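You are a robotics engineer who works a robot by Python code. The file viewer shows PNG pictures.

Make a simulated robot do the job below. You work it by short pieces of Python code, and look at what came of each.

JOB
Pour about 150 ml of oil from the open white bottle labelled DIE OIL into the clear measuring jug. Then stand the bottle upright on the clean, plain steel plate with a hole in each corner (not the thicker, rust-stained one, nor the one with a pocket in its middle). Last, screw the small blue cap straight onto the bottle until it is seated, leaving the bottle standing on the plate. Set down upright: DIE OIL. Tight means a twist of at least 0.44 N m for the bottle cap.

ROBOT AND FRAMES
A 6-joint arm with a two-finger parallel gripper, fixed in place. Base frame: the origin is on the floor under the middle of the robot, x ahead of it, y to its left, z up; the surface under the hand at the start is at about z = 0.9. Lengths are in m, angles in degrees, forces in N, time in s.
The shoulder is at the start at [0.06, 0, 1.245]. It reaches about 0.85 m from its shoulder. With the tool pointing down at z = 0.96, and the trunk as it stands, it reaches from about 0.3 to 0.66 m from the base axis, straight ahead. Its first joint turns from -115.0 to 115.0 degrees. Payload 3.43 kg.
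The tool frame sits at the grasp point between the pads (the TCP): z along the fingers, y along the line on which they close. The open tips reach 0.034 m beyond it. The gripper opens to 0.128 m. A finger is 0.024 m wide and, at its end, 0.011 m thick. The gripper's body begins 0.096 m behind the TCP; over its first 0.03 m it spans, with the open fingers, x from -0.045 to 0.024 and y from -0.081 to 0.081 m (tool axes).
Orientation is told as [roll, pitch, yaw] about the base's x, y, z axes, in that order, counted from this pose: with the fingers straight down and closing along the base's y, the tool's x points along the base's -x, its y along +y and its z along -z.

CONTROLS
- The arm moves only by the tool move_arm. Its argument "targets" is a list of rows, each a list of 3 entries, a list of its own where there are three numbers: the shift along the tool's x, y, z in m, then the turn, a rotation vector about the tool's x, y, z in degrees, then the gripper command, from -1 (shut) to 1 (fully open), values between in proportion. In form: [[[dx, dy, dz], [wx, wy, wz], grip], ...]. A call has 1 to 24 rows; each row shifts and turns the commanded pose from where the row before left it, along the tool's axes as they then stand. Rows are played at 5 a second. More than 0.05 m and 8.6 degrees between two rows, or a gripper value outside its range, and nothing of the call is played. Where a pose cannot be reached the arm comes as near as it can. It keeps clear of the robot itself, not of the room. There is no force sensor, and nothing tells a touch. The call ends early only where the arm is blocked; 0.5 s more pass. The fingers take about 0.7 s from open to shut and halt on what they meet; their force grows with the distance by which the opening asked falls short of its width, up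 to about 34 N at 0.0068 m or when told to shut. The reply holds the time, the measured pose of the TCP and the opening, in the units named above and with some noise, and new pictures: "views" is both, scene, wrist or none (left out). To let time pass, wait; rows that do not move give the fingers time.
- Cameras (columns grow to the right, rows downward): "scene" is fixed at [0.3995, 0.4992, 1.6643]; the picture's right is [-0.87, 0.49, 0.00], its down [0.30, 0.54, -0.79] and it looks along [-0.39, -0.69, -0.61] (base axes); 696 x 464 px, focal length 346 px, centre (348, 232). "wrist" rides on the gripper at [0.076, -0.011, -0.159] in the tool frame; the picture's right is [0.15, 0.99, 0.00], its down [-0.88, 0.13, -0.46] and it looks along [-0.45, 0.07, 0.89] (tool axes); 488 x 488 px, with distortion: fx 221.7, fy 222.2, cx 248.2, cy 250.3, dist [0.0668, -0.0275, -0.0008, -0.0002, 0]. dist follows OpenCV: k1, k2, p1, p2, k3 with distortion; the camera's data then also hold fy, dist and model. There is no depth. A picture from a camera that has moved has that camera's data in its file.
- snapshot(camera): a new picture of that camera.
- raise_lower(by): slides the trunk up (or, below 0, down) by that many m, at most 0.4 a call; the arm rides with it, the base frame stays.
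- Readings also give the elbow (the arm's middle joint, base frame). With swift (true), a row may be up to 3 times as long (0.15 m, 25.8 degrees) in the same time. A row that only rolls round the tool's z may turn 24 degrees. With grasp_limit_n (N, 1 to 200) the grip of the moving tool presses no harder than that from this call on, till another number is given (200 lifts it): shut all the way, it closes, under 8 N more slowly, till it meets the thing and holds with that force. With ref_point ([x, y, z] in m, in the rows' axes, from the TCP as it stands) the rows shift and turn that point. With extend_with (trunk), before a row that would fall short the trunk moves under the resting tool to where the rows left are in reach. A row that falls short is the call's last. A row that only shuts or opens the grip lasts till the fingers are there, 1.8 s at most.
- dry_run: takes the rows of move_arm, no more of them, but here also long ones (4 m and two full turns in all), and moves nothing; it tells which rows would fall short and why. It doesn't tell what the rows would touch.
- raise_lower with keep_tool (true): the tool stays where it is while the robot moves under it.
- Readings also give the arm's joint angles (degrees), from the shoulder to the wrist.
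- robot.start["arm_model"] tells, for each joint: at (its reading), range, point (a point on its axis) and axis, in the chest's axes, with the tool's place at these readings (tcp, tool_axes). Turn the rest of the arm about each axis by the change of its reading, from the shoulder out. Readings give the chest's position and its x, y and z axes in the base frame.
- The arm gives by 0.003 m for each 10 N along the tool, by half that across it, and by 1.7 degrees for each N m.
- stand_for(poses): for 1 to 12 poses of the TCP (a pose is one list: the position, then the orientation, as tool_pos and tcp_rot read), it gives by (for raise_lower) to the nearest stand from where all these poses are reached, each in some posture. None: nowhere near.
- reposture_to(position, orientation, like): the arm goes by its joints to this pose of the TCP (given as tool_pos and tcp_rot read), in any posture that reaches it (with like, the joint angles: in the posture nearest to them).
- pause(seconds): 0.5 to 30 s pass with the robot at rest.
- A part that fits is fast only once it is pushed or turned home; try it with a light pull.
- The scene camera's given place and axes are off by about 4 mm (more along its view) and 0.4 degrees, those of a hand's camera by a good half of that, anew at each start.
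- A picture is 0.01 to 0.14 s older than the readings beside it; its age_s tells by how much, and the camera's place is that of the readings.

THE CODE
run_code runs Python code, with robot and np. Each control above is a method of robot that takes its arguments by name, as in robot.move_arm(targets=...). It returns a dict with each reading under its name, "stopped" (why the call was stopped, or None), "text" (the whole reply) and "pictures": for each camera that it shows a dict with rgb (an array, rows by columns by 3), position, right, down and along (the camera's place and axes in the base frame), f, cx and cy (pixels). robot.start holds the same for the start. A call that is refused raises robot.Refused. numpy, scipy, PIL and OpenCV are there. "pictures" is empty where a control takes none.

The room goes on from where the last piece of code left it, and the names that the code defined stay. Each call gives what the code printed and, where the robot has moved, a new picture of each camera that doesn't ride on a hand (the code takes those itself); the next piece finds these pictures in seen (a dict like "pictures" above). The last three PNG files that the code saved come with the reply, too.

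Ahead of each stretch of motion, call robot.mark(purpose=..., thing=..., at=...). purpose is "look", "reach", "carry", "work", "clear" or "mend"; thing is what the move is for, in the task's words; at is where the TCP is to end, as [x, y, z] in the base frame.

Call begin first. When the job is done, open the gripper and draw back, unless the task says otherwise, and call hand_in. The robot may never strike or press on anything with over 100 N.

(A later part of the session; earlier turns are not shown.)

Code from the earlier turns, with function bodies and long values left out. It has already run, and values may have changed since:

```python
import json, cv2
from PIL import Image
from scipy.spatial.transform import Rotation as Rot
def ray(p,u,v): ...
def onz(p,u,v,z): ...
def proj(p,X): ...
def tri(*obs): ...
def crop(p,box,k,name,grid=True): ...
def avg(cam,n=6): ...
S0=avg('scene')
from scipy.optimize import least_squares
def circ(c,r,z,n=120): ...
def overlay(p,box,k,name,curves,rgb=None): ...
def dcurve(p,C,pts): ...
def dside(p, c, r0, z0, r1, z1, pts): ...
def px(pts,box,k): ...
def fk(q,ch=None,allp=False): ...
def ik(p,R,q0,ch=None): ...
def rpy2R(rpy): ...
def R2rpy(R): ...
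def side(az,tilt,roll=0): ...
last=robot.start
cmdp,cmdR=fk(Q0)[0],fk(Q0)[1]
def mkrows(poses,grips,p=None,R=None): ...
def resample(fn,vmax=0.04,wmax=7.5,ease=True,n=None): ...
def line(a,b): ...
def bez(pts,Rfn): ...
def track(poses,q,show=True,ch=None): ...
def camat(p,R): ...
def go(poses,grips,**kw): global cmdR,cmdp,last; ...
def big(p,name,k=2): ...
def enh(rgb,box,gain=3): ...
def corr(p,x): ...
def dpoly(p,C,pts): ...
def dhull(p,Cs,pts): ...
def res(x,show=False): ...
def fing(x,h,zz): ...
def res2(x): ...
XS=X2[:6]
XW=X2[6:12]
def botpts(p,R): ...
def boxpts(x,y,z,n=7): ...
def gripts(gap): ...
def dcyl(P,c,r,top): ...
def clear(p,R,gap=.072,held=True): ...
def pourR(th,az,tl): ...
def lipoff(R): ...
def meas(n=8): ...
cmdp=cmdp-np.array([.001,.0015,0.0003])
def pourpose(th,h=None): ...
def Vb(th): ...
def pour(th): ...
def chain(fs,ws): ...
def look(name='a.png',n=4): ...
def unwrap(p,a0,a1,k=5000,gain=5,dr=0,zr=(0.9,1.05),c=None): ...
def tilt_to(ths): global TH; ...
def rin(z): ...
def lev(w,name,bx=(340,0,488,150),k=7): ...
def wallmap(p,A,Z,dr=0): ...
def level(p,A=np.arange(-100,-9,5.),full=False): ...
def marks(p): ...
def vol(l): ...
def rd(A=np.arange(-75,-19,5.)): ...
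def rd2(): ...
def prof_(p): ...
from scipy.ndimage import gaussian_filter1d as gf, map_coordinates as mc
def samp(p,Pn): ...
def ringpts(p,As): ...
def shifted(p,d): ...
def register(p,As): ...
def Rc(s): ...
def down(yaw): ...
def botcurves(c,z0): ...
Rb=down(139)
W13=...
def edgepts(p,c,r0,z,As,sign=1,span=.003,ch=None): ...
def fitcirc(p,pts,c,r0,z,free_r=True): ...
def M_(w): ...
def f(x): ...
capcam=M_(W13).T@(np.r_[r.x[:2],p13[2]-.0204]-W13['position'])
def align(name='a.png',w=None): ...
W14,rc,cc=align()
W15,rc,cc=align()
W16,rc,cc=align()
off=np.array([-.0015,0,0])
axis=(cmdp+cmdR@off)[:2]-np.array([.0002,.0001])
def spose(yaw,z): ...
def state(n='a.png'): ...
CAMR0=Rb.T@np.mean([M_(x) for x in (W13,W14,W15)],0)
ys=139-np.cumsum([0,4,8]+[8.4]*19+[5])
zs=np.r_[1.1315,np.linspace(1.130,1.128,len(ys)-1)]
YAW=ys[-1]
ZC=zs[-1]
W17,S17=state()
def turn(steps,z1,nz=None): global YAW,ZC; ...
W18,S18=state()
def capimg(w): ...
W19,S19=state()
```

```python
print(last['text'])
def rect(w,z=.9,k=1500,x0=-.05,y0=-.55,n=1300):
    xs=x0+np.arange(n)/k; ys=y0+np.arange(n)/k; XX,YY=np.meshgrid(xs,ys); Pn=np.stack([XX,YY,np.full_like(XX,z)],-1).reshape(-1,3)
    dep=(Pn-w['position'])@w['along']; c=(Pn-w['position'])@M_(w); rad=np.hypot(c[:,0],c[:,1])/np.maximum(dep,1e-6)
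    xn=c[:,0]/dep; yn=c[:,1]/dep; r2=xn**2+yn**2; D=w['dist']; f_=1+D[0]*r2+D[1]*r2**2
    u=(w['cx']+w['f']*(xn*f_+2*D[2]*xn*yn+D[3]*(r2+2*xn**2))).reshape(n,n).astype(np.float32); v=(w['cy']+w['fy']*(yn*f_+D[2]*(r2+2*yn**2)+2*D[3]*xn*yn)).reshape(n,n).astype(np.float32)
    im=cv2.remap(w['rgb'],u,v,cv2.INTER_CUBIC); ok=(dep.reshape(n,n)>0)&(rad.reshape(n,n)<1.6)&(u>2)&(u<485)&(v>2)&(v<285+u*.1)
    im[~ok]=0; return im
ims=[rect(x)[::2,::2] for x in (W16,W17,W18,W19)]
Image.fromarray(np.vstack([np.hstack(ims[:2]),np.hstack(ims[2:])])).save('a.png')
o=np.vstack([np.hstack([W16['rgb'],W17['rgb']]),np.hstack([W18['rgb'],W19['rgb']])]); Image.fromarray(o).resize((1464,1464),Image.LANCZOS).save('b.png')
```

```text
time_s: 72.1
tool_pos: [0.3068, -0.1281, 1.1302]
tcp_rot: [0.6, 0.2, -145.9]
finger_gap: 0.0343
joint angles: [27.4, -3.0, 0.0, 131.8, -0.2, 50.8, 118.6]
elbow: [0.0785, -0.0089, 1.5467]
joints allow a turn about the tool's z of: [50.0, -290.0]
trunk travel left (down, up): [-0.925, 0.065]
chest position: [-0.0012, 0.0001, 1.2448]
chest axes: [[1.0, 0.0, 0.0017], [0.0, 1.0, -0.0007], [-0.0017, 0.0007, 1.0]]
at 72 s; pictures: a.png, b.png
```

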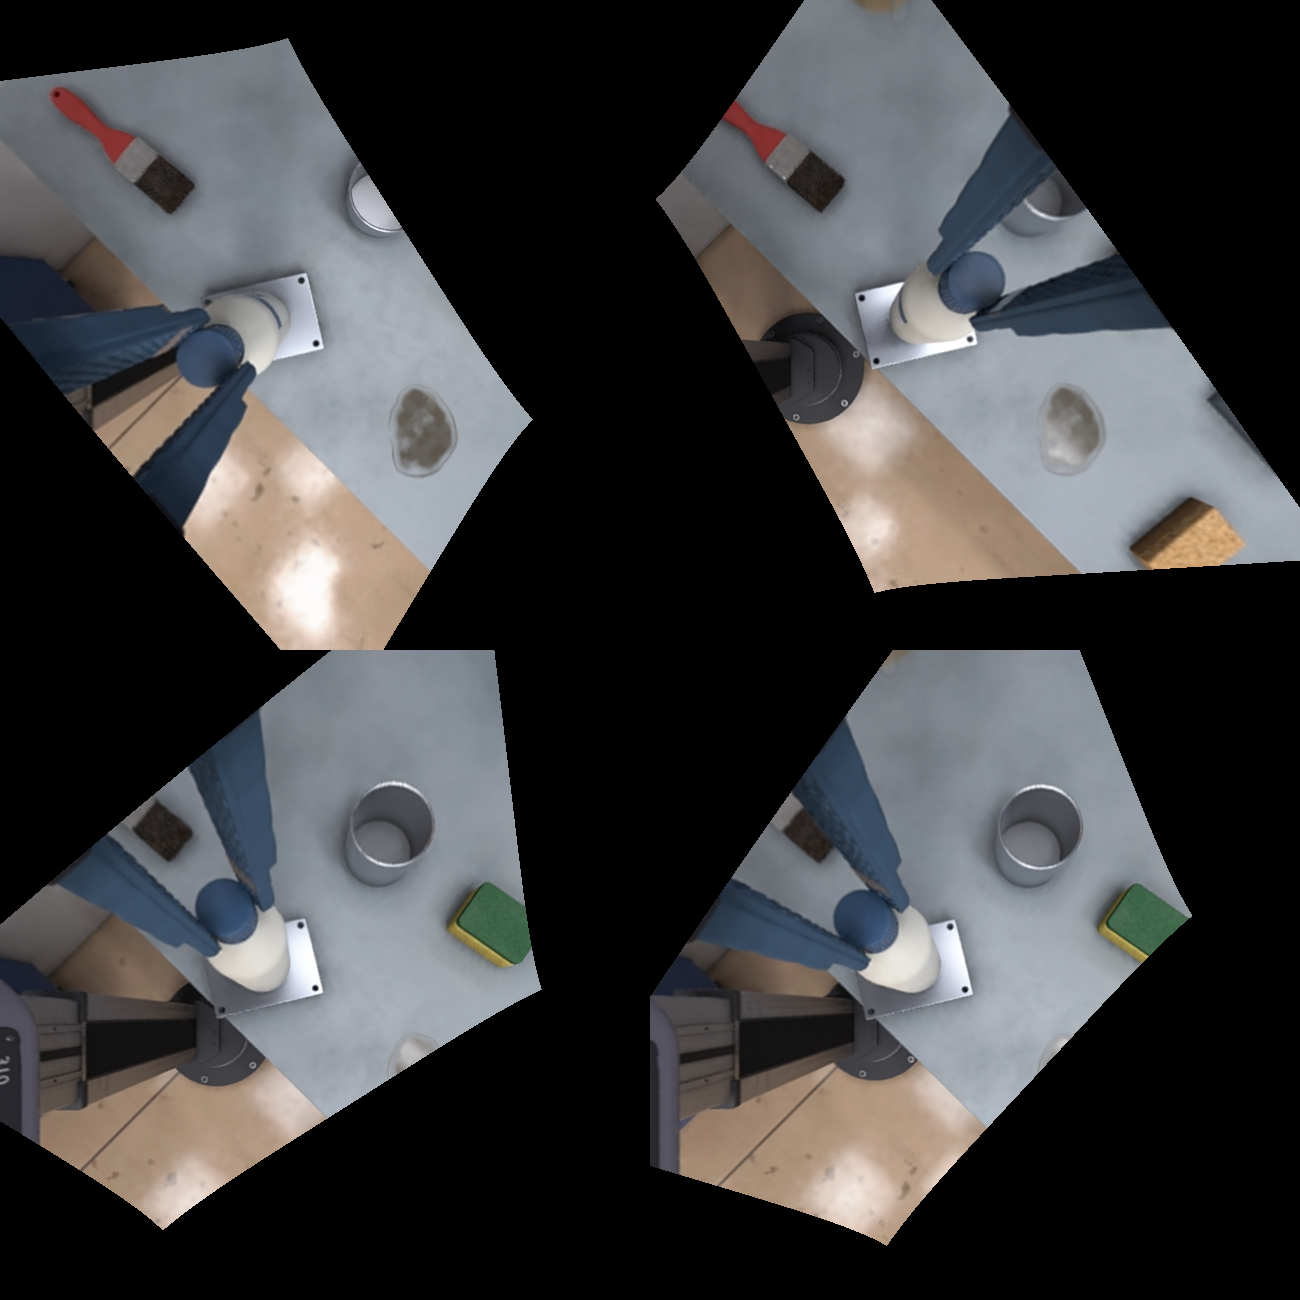

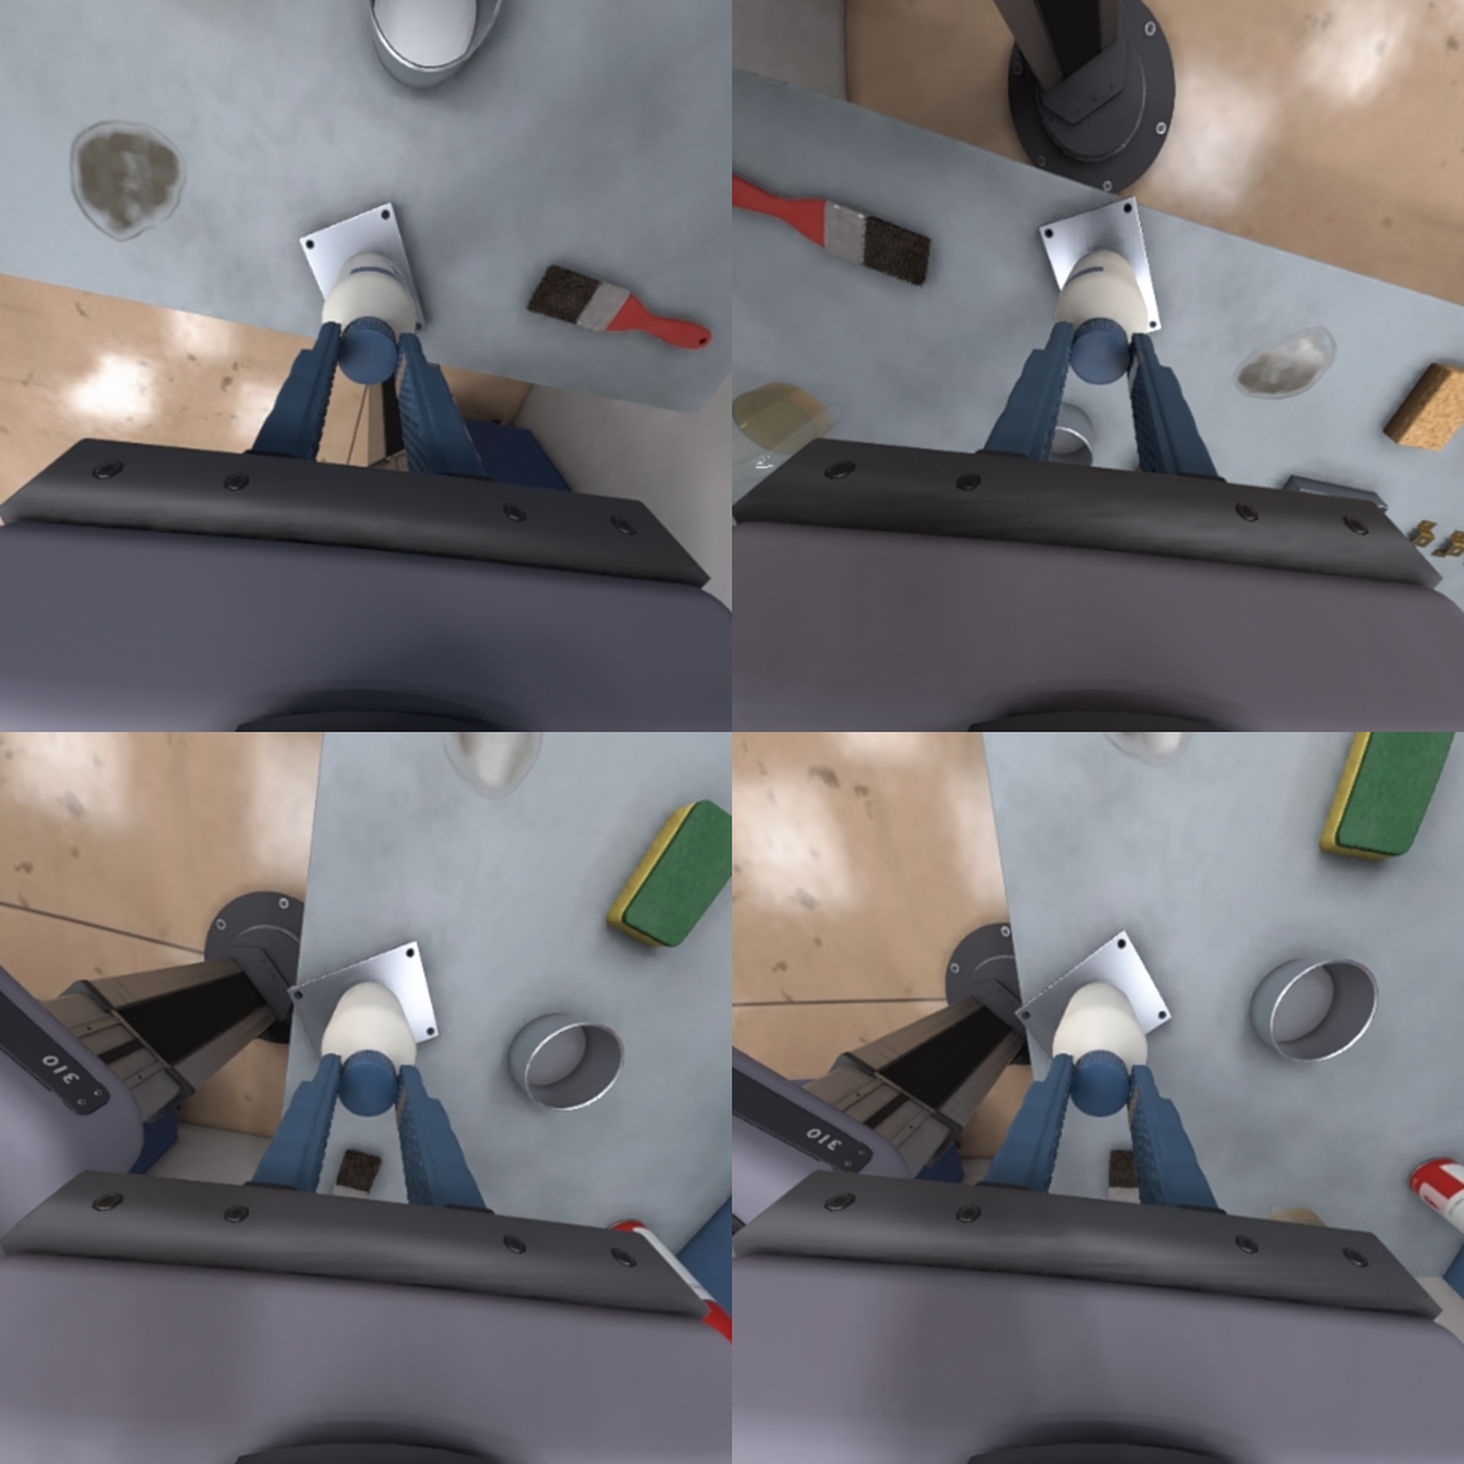

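```python
E0=np.array([-.0896,-.4061,.9]); E1=np.array([.4627,.17,.9]); ed=(E1-E0)/np.linalg.norm(E1-E0); en=np.array([-ed[1],ed[0],0])
def visible(uv): return (uv[:,0]>4)&(uv[:,0]<483)&(uv[:,1]>4)&(uv[:,1]<280+uv[:,0]*.1)&~((uv[:,1]>140)&(abs(uv[:,0]-245)<40+np.maximum(0,uv[:,1]-215)*.65))
def edge_obs(w):
    out=[]
    for t in np.arange(0.03,.85,.006):
        c=E0+ed*t
        if (c-w['position'])@w['along']<.1 or not visible(proj(w,c))[0]: continue
        o=np.arange(-.012,.012,.0001); col,uv=samp(w,c+o[:,None]*en); y=col[:,0]-col[:,2]; gr=gf(y,8,order=1); i=gr.argmax()
        if gr[i]>.3 and 15<i<len(o)-15:
            y2=np.sqrt((gf(col,6,axis=0,order=1)**2).sum(1)); lo=max(0,i-12); i=lo+y2[lo:i+12].argmax(); out.append(uv[i])
    return np.array(out)
Hs=np.array([[.3503,-.1785,.921],[.2335,-.1505,.921],[.2525,-.0712,.921],[.369,-.098,.921]])
def hole_obs(w):
    out={}
    for k,h in enumerate(Hs):
        u,v=proj(w,h)[0]; a=w['rgb'].astype(float).mean(-1); u0,v0=int(round(u)),int(round(v))
        if v>200 and abs(u-245)<33: continue
        if v>215 and abs(u-245)<45: continue
        sub=cv2.GaussianBlur(a[v0-5:v0+6,u0-5:u0+6],(0,0),1); iy,ix=np.unravel_index(sub.argmin(),sub.shape); u0+=ix-5; v0+=iy-5
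        sub=a[v0-4:v0+5,u0-4:u0+5]; yy,xx=np.mgrid[-4:5,-4:5]; m=np.hypot(xx,yy)<4.2; bg=np.percentile(sub[m],70); wt=np.clip((bg+sub.min())/2+10-sub,0,None)*m
        out[k]=(u0+(wt*xx).sum()/wt.sum(),v0+(wt*yy).sum()/wt.sum())
    return out
def yawinfo(w,yawcmd):
    e=edge_obs(w); Pn=np.array([onz(w,u,v,.9) for u,v in e]); t=(Pn-E0)@ed; o=(Pn-E0)@en
    r=least_squares(lambda x:(x[0]+x[1]*(t-.4)-o)*1000,[0,0],loss='soft_l1',f_scale=.3,x_scale=.001)
    Mw=M_(w)@CAMR0.T; rep=Rot.from_matrix(down(yawcmd).T@Mw).as_rotvec(degrees=True)
    ho=hole_obs(w); HP={k:onz(w,*uv,.921) for k,uv in ho.items()}
    print('n',len(e),'t',t.min().round(2),t.max().round(2),'edge dir',np.degrees(r.x[1]).round(2),'off',(r.x[0]*1000).round(1),'res',np.median(abs(r.fun)).round(2),'rep err',rep.round(2),'true lag',(-rep[2]-np.degrees(r.x[1])).round(2),{k:((v-Hs[k])[:2]*1000).round(1).tolist() for k,v in HP.items()})
    return e,ho
OB=[yawinfo(w_,y_) for w_,y_ in ((W13,139),(W14,139),(W15,139),(W16,139),(W17,-37.6),(W18,-131.6),(W19,-146.6))]
```

```text
n 37 t 0.22 0.67 edge dir -1.11 off -6.7 res 0.33 rep err [ 0.    0.08 -0.09] true lag 1.2 {0: [2.7, 1.8], 3: [2.3, 0.5]}
n 32 t 0.23 0.64 edge dir -1.31 off -6.1 res 0.27 rep err [ 0.   -0.05  0.08] true lag 1.23 {0: [1.8, 1.7], 3: [1.7, 0.4]}
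n 35 t 0.23 0.66 edge dir -1.22 off -6.2 res 0.26 rep err [-0.01 -0.03  0.02] true lag 1.2 {0: [1.1, 1.0], 3: [0.9, -0.1]}
n 37 t 0.24 0.68 edge dir -1.2 off -5.7 res 0.32 rep err [-0.02 -0.01  0.01] true lag 1.19 {0: [1.9, 2.1], 3: [1.8, 1.0]}
n 87 t 0.12 0.74 edge dir -1.3 off -4.3 res 0.37 rep err [ 0.08 -0.13 -0.28] true lag 1.57 {1: [-1.7, 1.1], 2: [-2.4, 1.2]}
n 28 t 0.35 0.65 edge dir -1.27 off -4.6 res 0.13 rep err [-0.13 -0.11 -0.81] true lag 2.08 {0: [-0.3, 1.5], 2: [-0.9, 1.3], 3: [-0.4, 0.3]}
n 24 t 0.41 0.69 edge dir -1.42 off -3.3 res 0.19 rep err [-0.58  0.09 -0.89] true lag 2.31 {0: [0.2, 2.6], 2: [-1.2, 2.4], 3: [0.1, 1.4]}
at 72 s; pictures: none, as the robot has not moved
```

```python
tax=down(YAW)[:,0].copy()
def spose2(yaw,z,tl):
    p,R=spose(yaw,z); T=Rot.from_rotvec(tax*np.radians(tl)).as_matrix(); c=p+np.array([0,0,-.03])
    return c+T@(p-c),T@R
ys=YAW-np.cumsum([0,0,1,3,4,4,2]); zs=np.interp(np.arange(1,8),[0,3],[ZC,1.113]); tls=np.interp(np.arange(1,8),[0,3],[0,.5])
go([spose2(y,z,t) for y,z,t in zip(ys,zs,tls)],-1); YAW=ys[-1]; ZC=zs[-1]
W20,S20=state(); print(capimg(W20)); o=yawinfo(W20,YAW); print(last['text'])
```

```text
t 73.9 pos [ 0.3078 -0.129   1.1301] err mm [ 2.8 -1.4 17.1] rot err(tool) [-0.98  0.52 -0.9 ] gap 0.0343 q [27.5, -2.4, 0.0, 131.3, 0.1, 50.8, 132.1] chest [-0.0017, 0.0004, 1.2447]
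cap top [ 0.3052 -0.1282  1.1095] cmd z 1.113 dz mm 16.9 rot err [-0.8   0.37 -1.03]
[243.92 255.5 ]
n 29 t 0.44 0.73 edge dir -1.5 off -2.5 res 0.32 rep err [-0.31  0.26 -1.03] true lag 2.53 {0: [-0.0, 3.1], 2: [-1.7, 2.7], 3: [-0.2, 1.8]}
time_s: 73.9
tool_pos: [0.3078, -0.129, 1.1301]
tcp_rot: [0.5, 0.4, -159.7]
finger_gap: 0.0343
joint angles: [27.5, -2.4, 0.0, 131.3, 0.1, 50.8, 132.1]
elbow: [0.0783, -0.0131, 1.5447]
joints allow a turn about the tool's z of: [40.0, -300.0]
trunk travel left (down, up): [-0.925, 0.065]
chest position: [-0.0017, 0.0004, 1.2447]
chest axes: [[1.0, 0.0, 0.0022], [0.0, 1.0, -0.001], [-0.0022, 0.001, 1.0]]
at 74 s; pictures: scene, a.png
```

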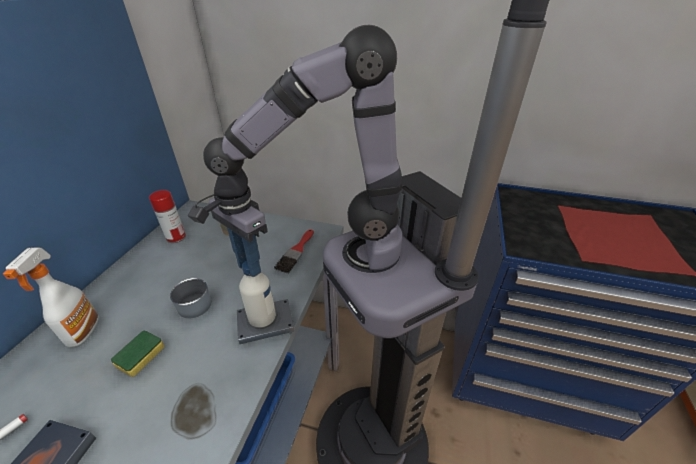

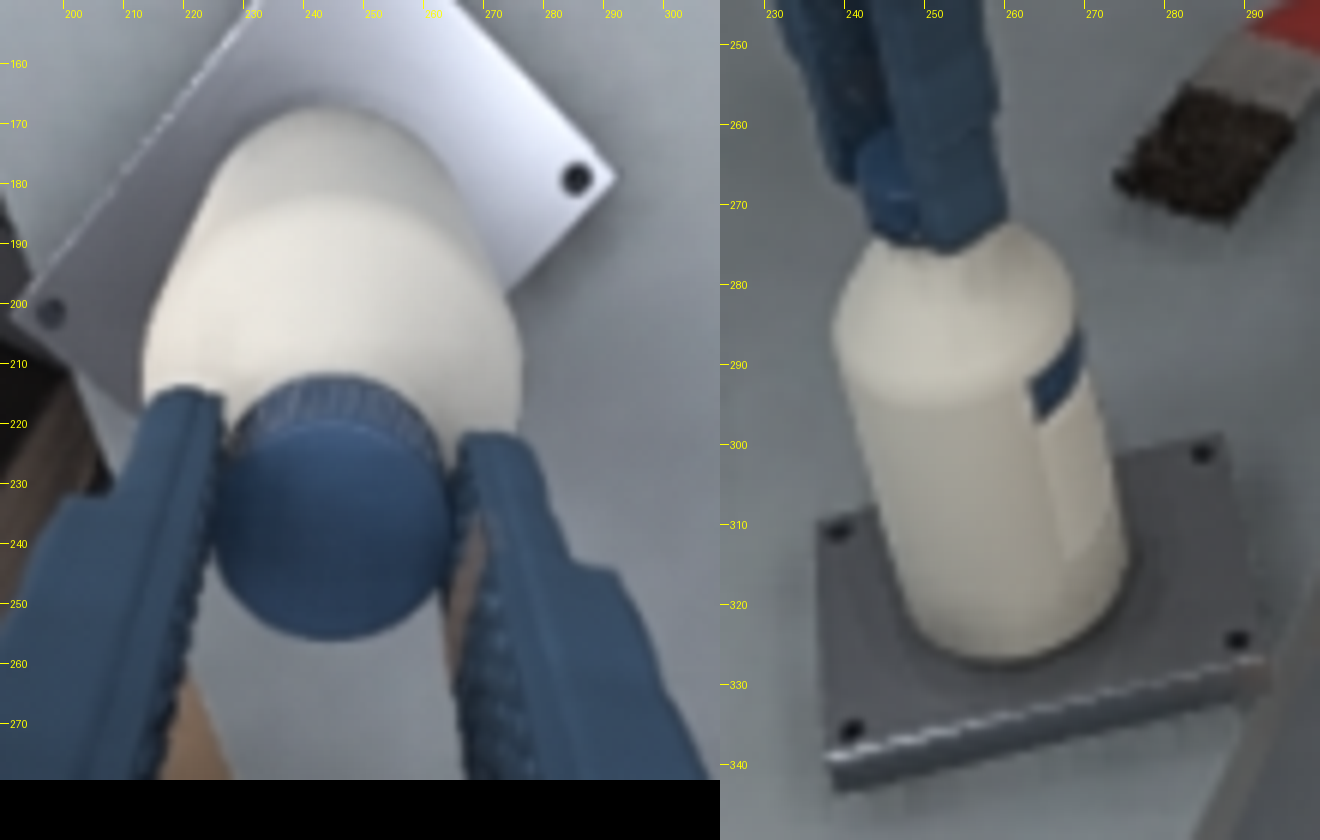

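```python
def lagnow():
    r=robot.snapshot(camera='wrist'); w=corr(r['pictures']['wrist'],XW); Mw=M_(w)@CAMR0.T
    return Rot.from_matrix(cmdR.T@Mw).as_rotvec(degrees=True).round(2)
print(lagnow())
for i in range(2):
    r=robot.pause(seconds=0.5); print(r['time_s'],r['tool_pos'],r['tcp_rot'],r['joint angles'],lagnow())
W21=corr(avg('wrist',6),XW); o=yawinfo(W21,YAW)
# rotation of the bottle from the label's end in the scene pictures
def labelend(s,c):
    A=np.arange(110,200,.5); a=np.radians(A); out=[]
    for z in (1.022,1.026,1.030):
        col,uv=samp(s,np.stack([c[0]+.0362*np.cos(a),c[1]+.0362*np.sin(a),np.full(len(a),z)],1)); y=col.sum(1)
        out.append(A[np.argmax(y<(y[:20].mean()+y.min())/2)])
    return out
for s_,c in ((S18,(.3035,-.1275)),(S19,(.3055,-.128)),(S20,(.3065,-.128))): print(labelend(s_,c))
```

```text
[-0.8   0.37 -1.03]
74.4 [0.3078, -0.129, 1.1301] [0.2, 0.2, -159.9] [27.5, -2.4, 0.0, 131.3, 0.1, 50.8, 132.3] [-0.79  0.37 -0.86]
74.9 [0.3078, -0.129, 1.1301] [0.3, 0.4, -160.0] [27.5, -2.4, 0.0, 131.3, 0.1, 50.8, 132.4] [-0.84  0.45 -0.59]
n 19 t 0.56 0.67 edge dir -1.12 off -5.1 res 0.13 rep err [-0.35  0.33 -0.59] true lag 1.71 {0: [1.3, 3.1], 2: [-15.6, 3.8], 3: [1.2, 1.8]}
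[np.float64(152.5), np.float64(128.0), np.float64(127.0)]
[np.float64(164.5), np.float64(119.5), np.float64(119.0)]
[np.float64(151.0), np.float64(111.5), np.float64(113.0)]
at 75 s; pictures: scene
```

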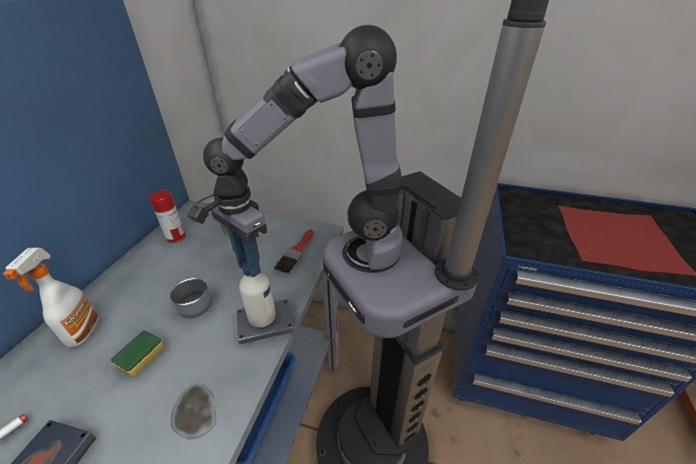

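```python
for t in (1.0,1.5,0.5):
    r=robot.pause(seconds=t); print(r['time_s'],r['tool_pos'],r['tcp_rot'],r['joint angles'],lagnow())
W22=corr(avg('wrist',8),XW)
# true rotation of the hand between the end of the turn and now, from the pictures alone
def imgrot(a,b):
    ga,gb=[cv2.cvtColor(x['rgb'],cv2.COLOR_RGB2GRAY) for x in (a,b)]
    mask=np.zeros_like(ga); uu,vv=np.meshgrid(np.arange(488),np.arange(488)); mask[visible(np.stack([uu.ravel(),vv.ravel()],1)).reshape(488,488)]=255
    pts=cv2.goodFeaturesToTrack(ga,120,.01,8,mask=mask); p2,st,err=cv2.calcOpticalFlowPyrLK(ga,gb,pts,None,winSize=(15,15),maxLevel=1)
    A=np.array([ray(a,*q[0])[1] for q in pts]); out=[]
    # model: hand turns about a vertical axis through the cap; features at unknown depth -> use those on the bench
    Pn=np.array([onz(a,*q[0],.91) for q in pts]); on=((Pn-E0)@en<-.01)&(st[:,0]==1); Pn=Pn[on]; q2=p2[on,0]; cc=a['position']+M_(a)@capcam
    def f(x):
        T=Rot.from_rotvec([0,0,np.radians(x[0])]).as_matrix(); return (proj(a,(Pn-cc)@T.T+cc+[x[1],x[2],0])-q2).ravel()
    r=least_squares(f,[0,0,0],x_scale=[.1,.001,.001],loss='soft_l1',f_scale=.2); return on.sum(),r.x,np.median(abs(r.fun))
print(imgrot(W20,W21),imgrot(W20,W22))
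```

```text
75.9 [0.3078, -0.129, 1.1301] [0.2, 0.4, -160.2] [27.5, -2.4, 0.0, 131.3, 0.1, 50.8, 132.6] [-0.84  0.45 -0.4 ]
77.4 [0.3078, -0.1291, 1.1301] [0.2, 0.4, -160.4] [27.5, -2.4, 0.0, 131.3, 0.1, 50.8, 132.8] [-0.85  0.43 -0.29]
77.9 [0.3078, -0.1291, 1.1301] [0.3, 0.4, -160.5] [27.5, -2.4, 0.0, 131.3, 0.1, 50.8, 132.9] [-0.85  0.43 -0.25]
(np.int64(26), array([0.3166, 0.0002, 0.    ]), np.float64(0.13610242675264317)) (np.int64(26), array([0.7199, 0.0002, 0.0003]), np.float64(0.1782451741906641))
at 78 s; pictures: scene
```

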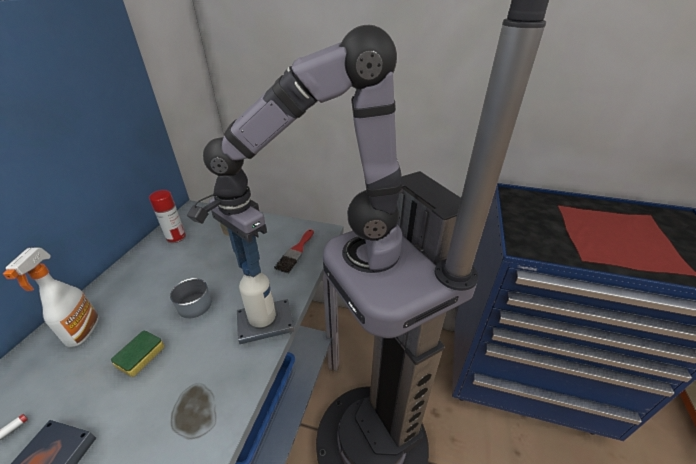

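```python
Rf=down(YAW); pf=np.array([.3076,-.1293,1.131]); pend=np.array([.335,-.135,1.245])
robot.mark(purpose='clear',thing='blue cap on the DIE OIL bottle',at=pend.tolist())
ln=line((cmdp,cmdR),(pf,Rf))
P=[ln(.4),ln(.8),ln(1),ln(1)]; G=[-1,-1,-1,0.0]
up=resample(bez([pf,pf+[0,0,.07],pend],lambda s:Rf),vmax=.028); P+=up; G+=list(np.linspace(.15,1,len(up)))
d=robot.dry_run(targets=mkrows(P,G)); print(d['text'])
if 'every row' in d['text']:
    go(P,G)
    W23=corr(avg('wrist',8),XW); S23=corr(avg('scene',16),XS); big(W23,'a.png')
    crop(S23,(205,175,325,355),6,'b.png'); crop(W23,(190,130,310,260),7,'c.png')
```

```text
every row is in reach
t 80.8 pos [ 0.3362 -0.1352  1.2434] err mm [ 1.2 -0.2 -1.6] rot err(tool) [-0.1 -0.1  0.2] gap 0.1281 q [26.0, -5.6, 0.0, 111.6, -0.1, 73.9, 134.8] chest [0.0004, -0.0003, 1.2447]
at 81 s; pictures: scene, a.png, b.png, c.png
```

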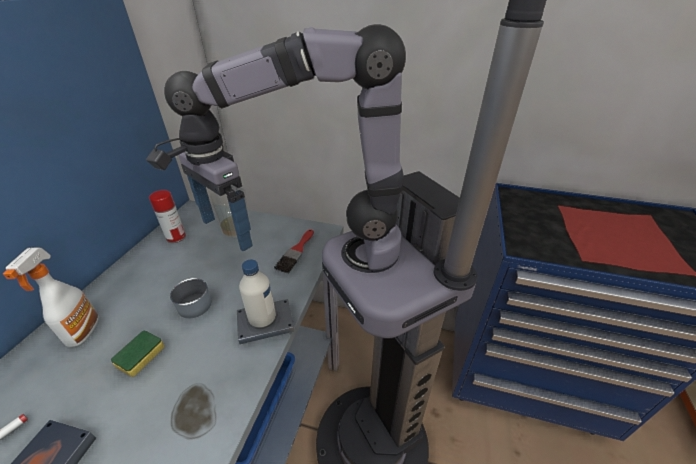

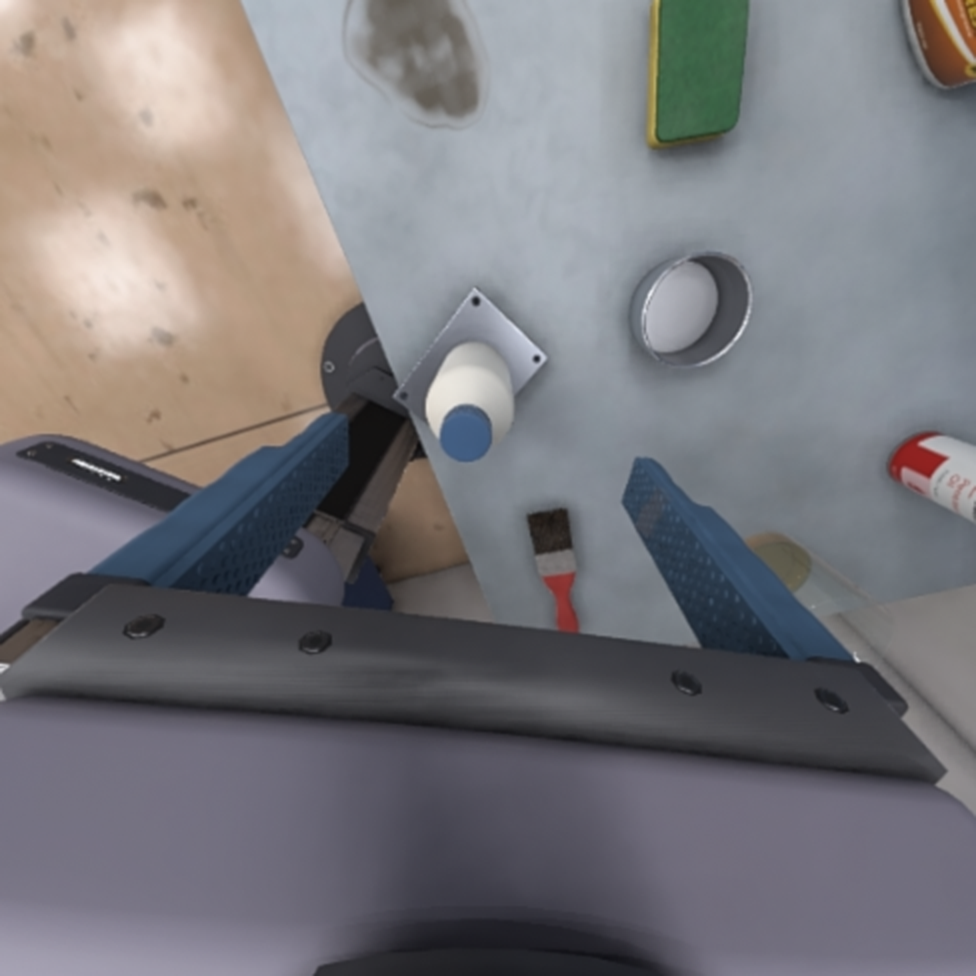

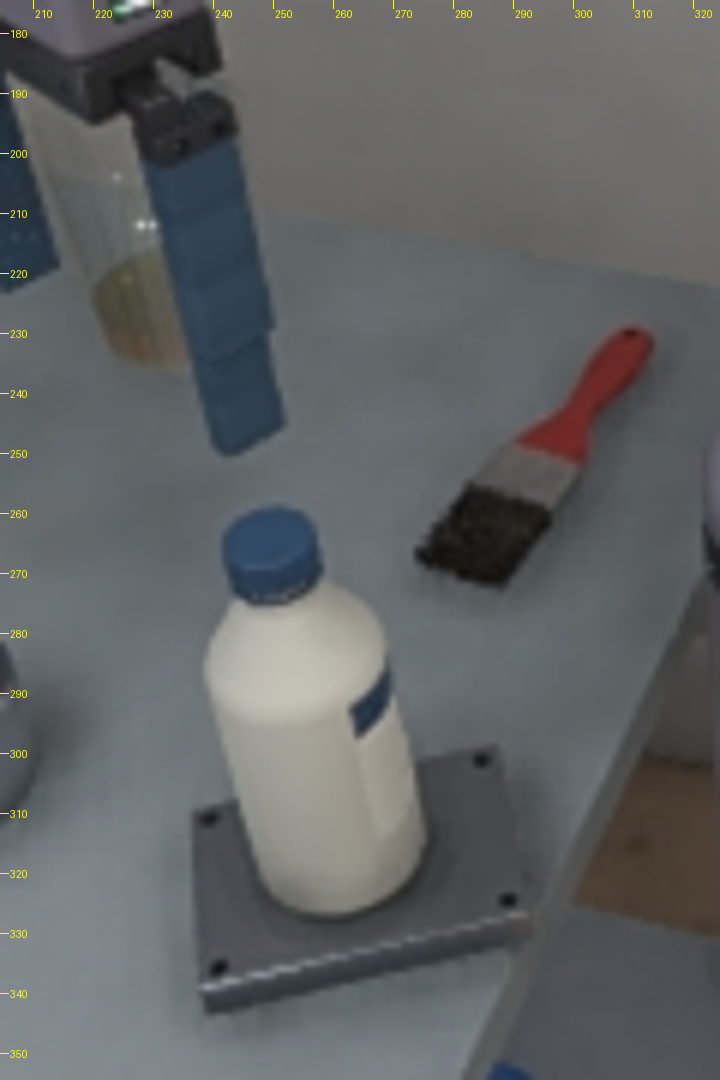

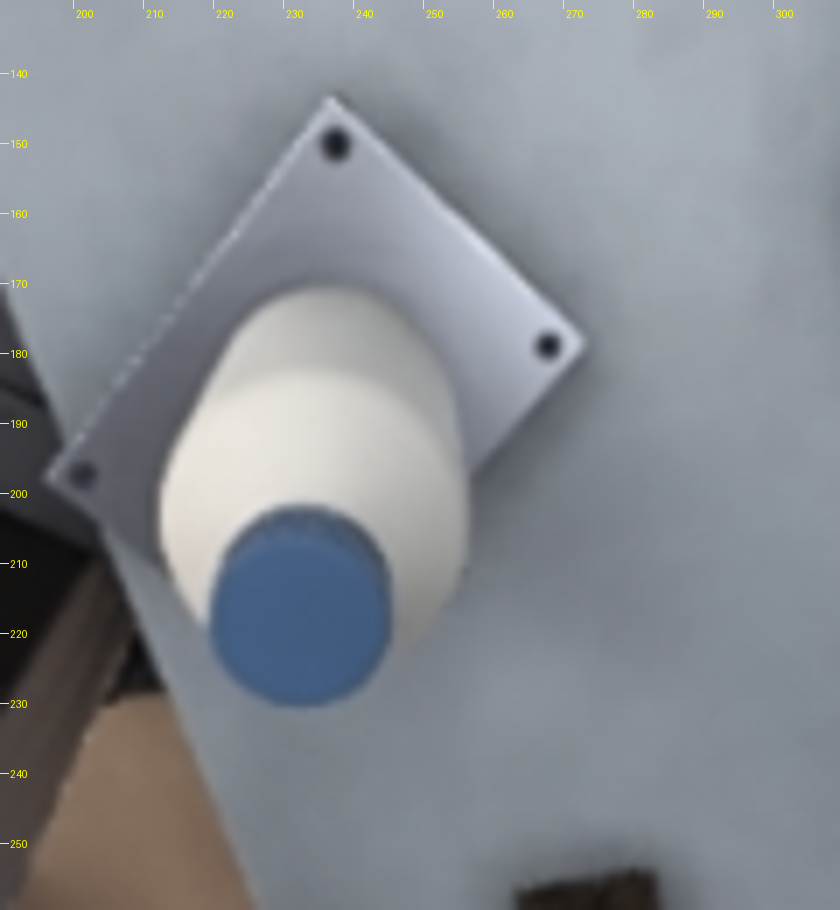

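```python
a=S0['rgb'].astype(float); b=S23['rgb'].astype(float); b*=np.median(a[350:450,100:230]/b[350:450,100:230],axis=(0,1))
df=np.clip(np.abs(a-b).max(-1)*5,0,255).astype(np.uint8)
o=np.hstack([S23['rgb'][160:464,:340],np.repeat(df[160:464,:340,None],3,2)]); Image.fromarray(o).resize((1360,608),Image.BICUBIC).save('a.png')
```

```text
at 81 s; pictures: a.png
```

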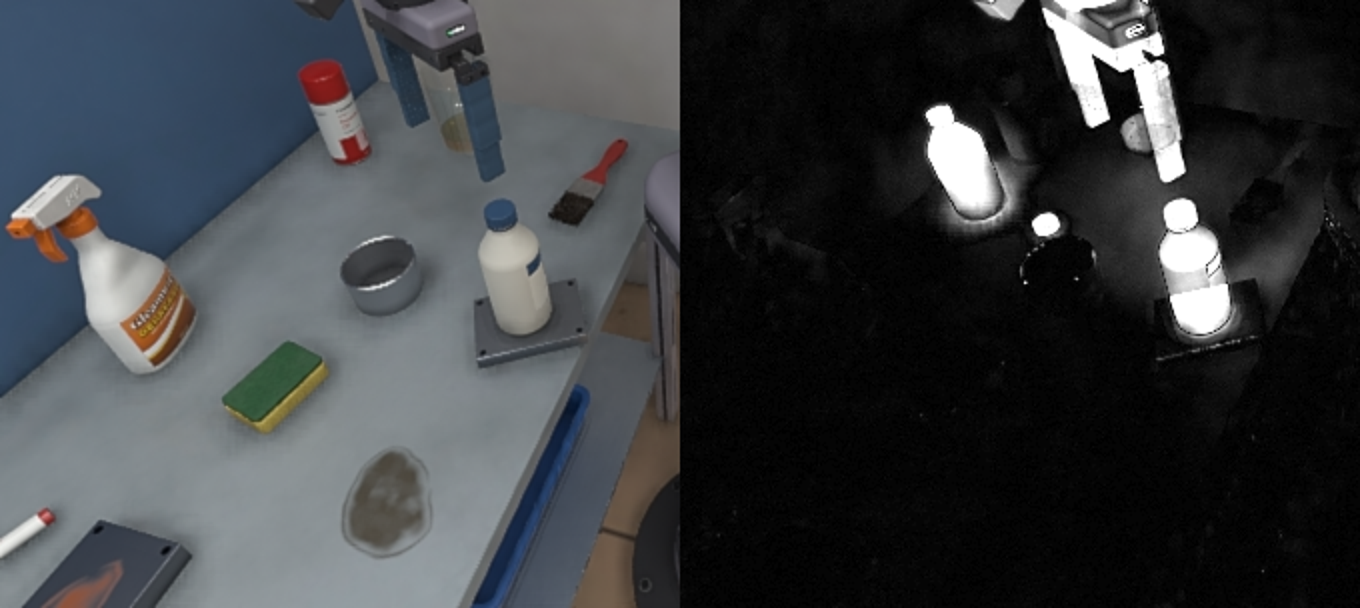

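Request:
hand_in()

```text
Handed in.
```

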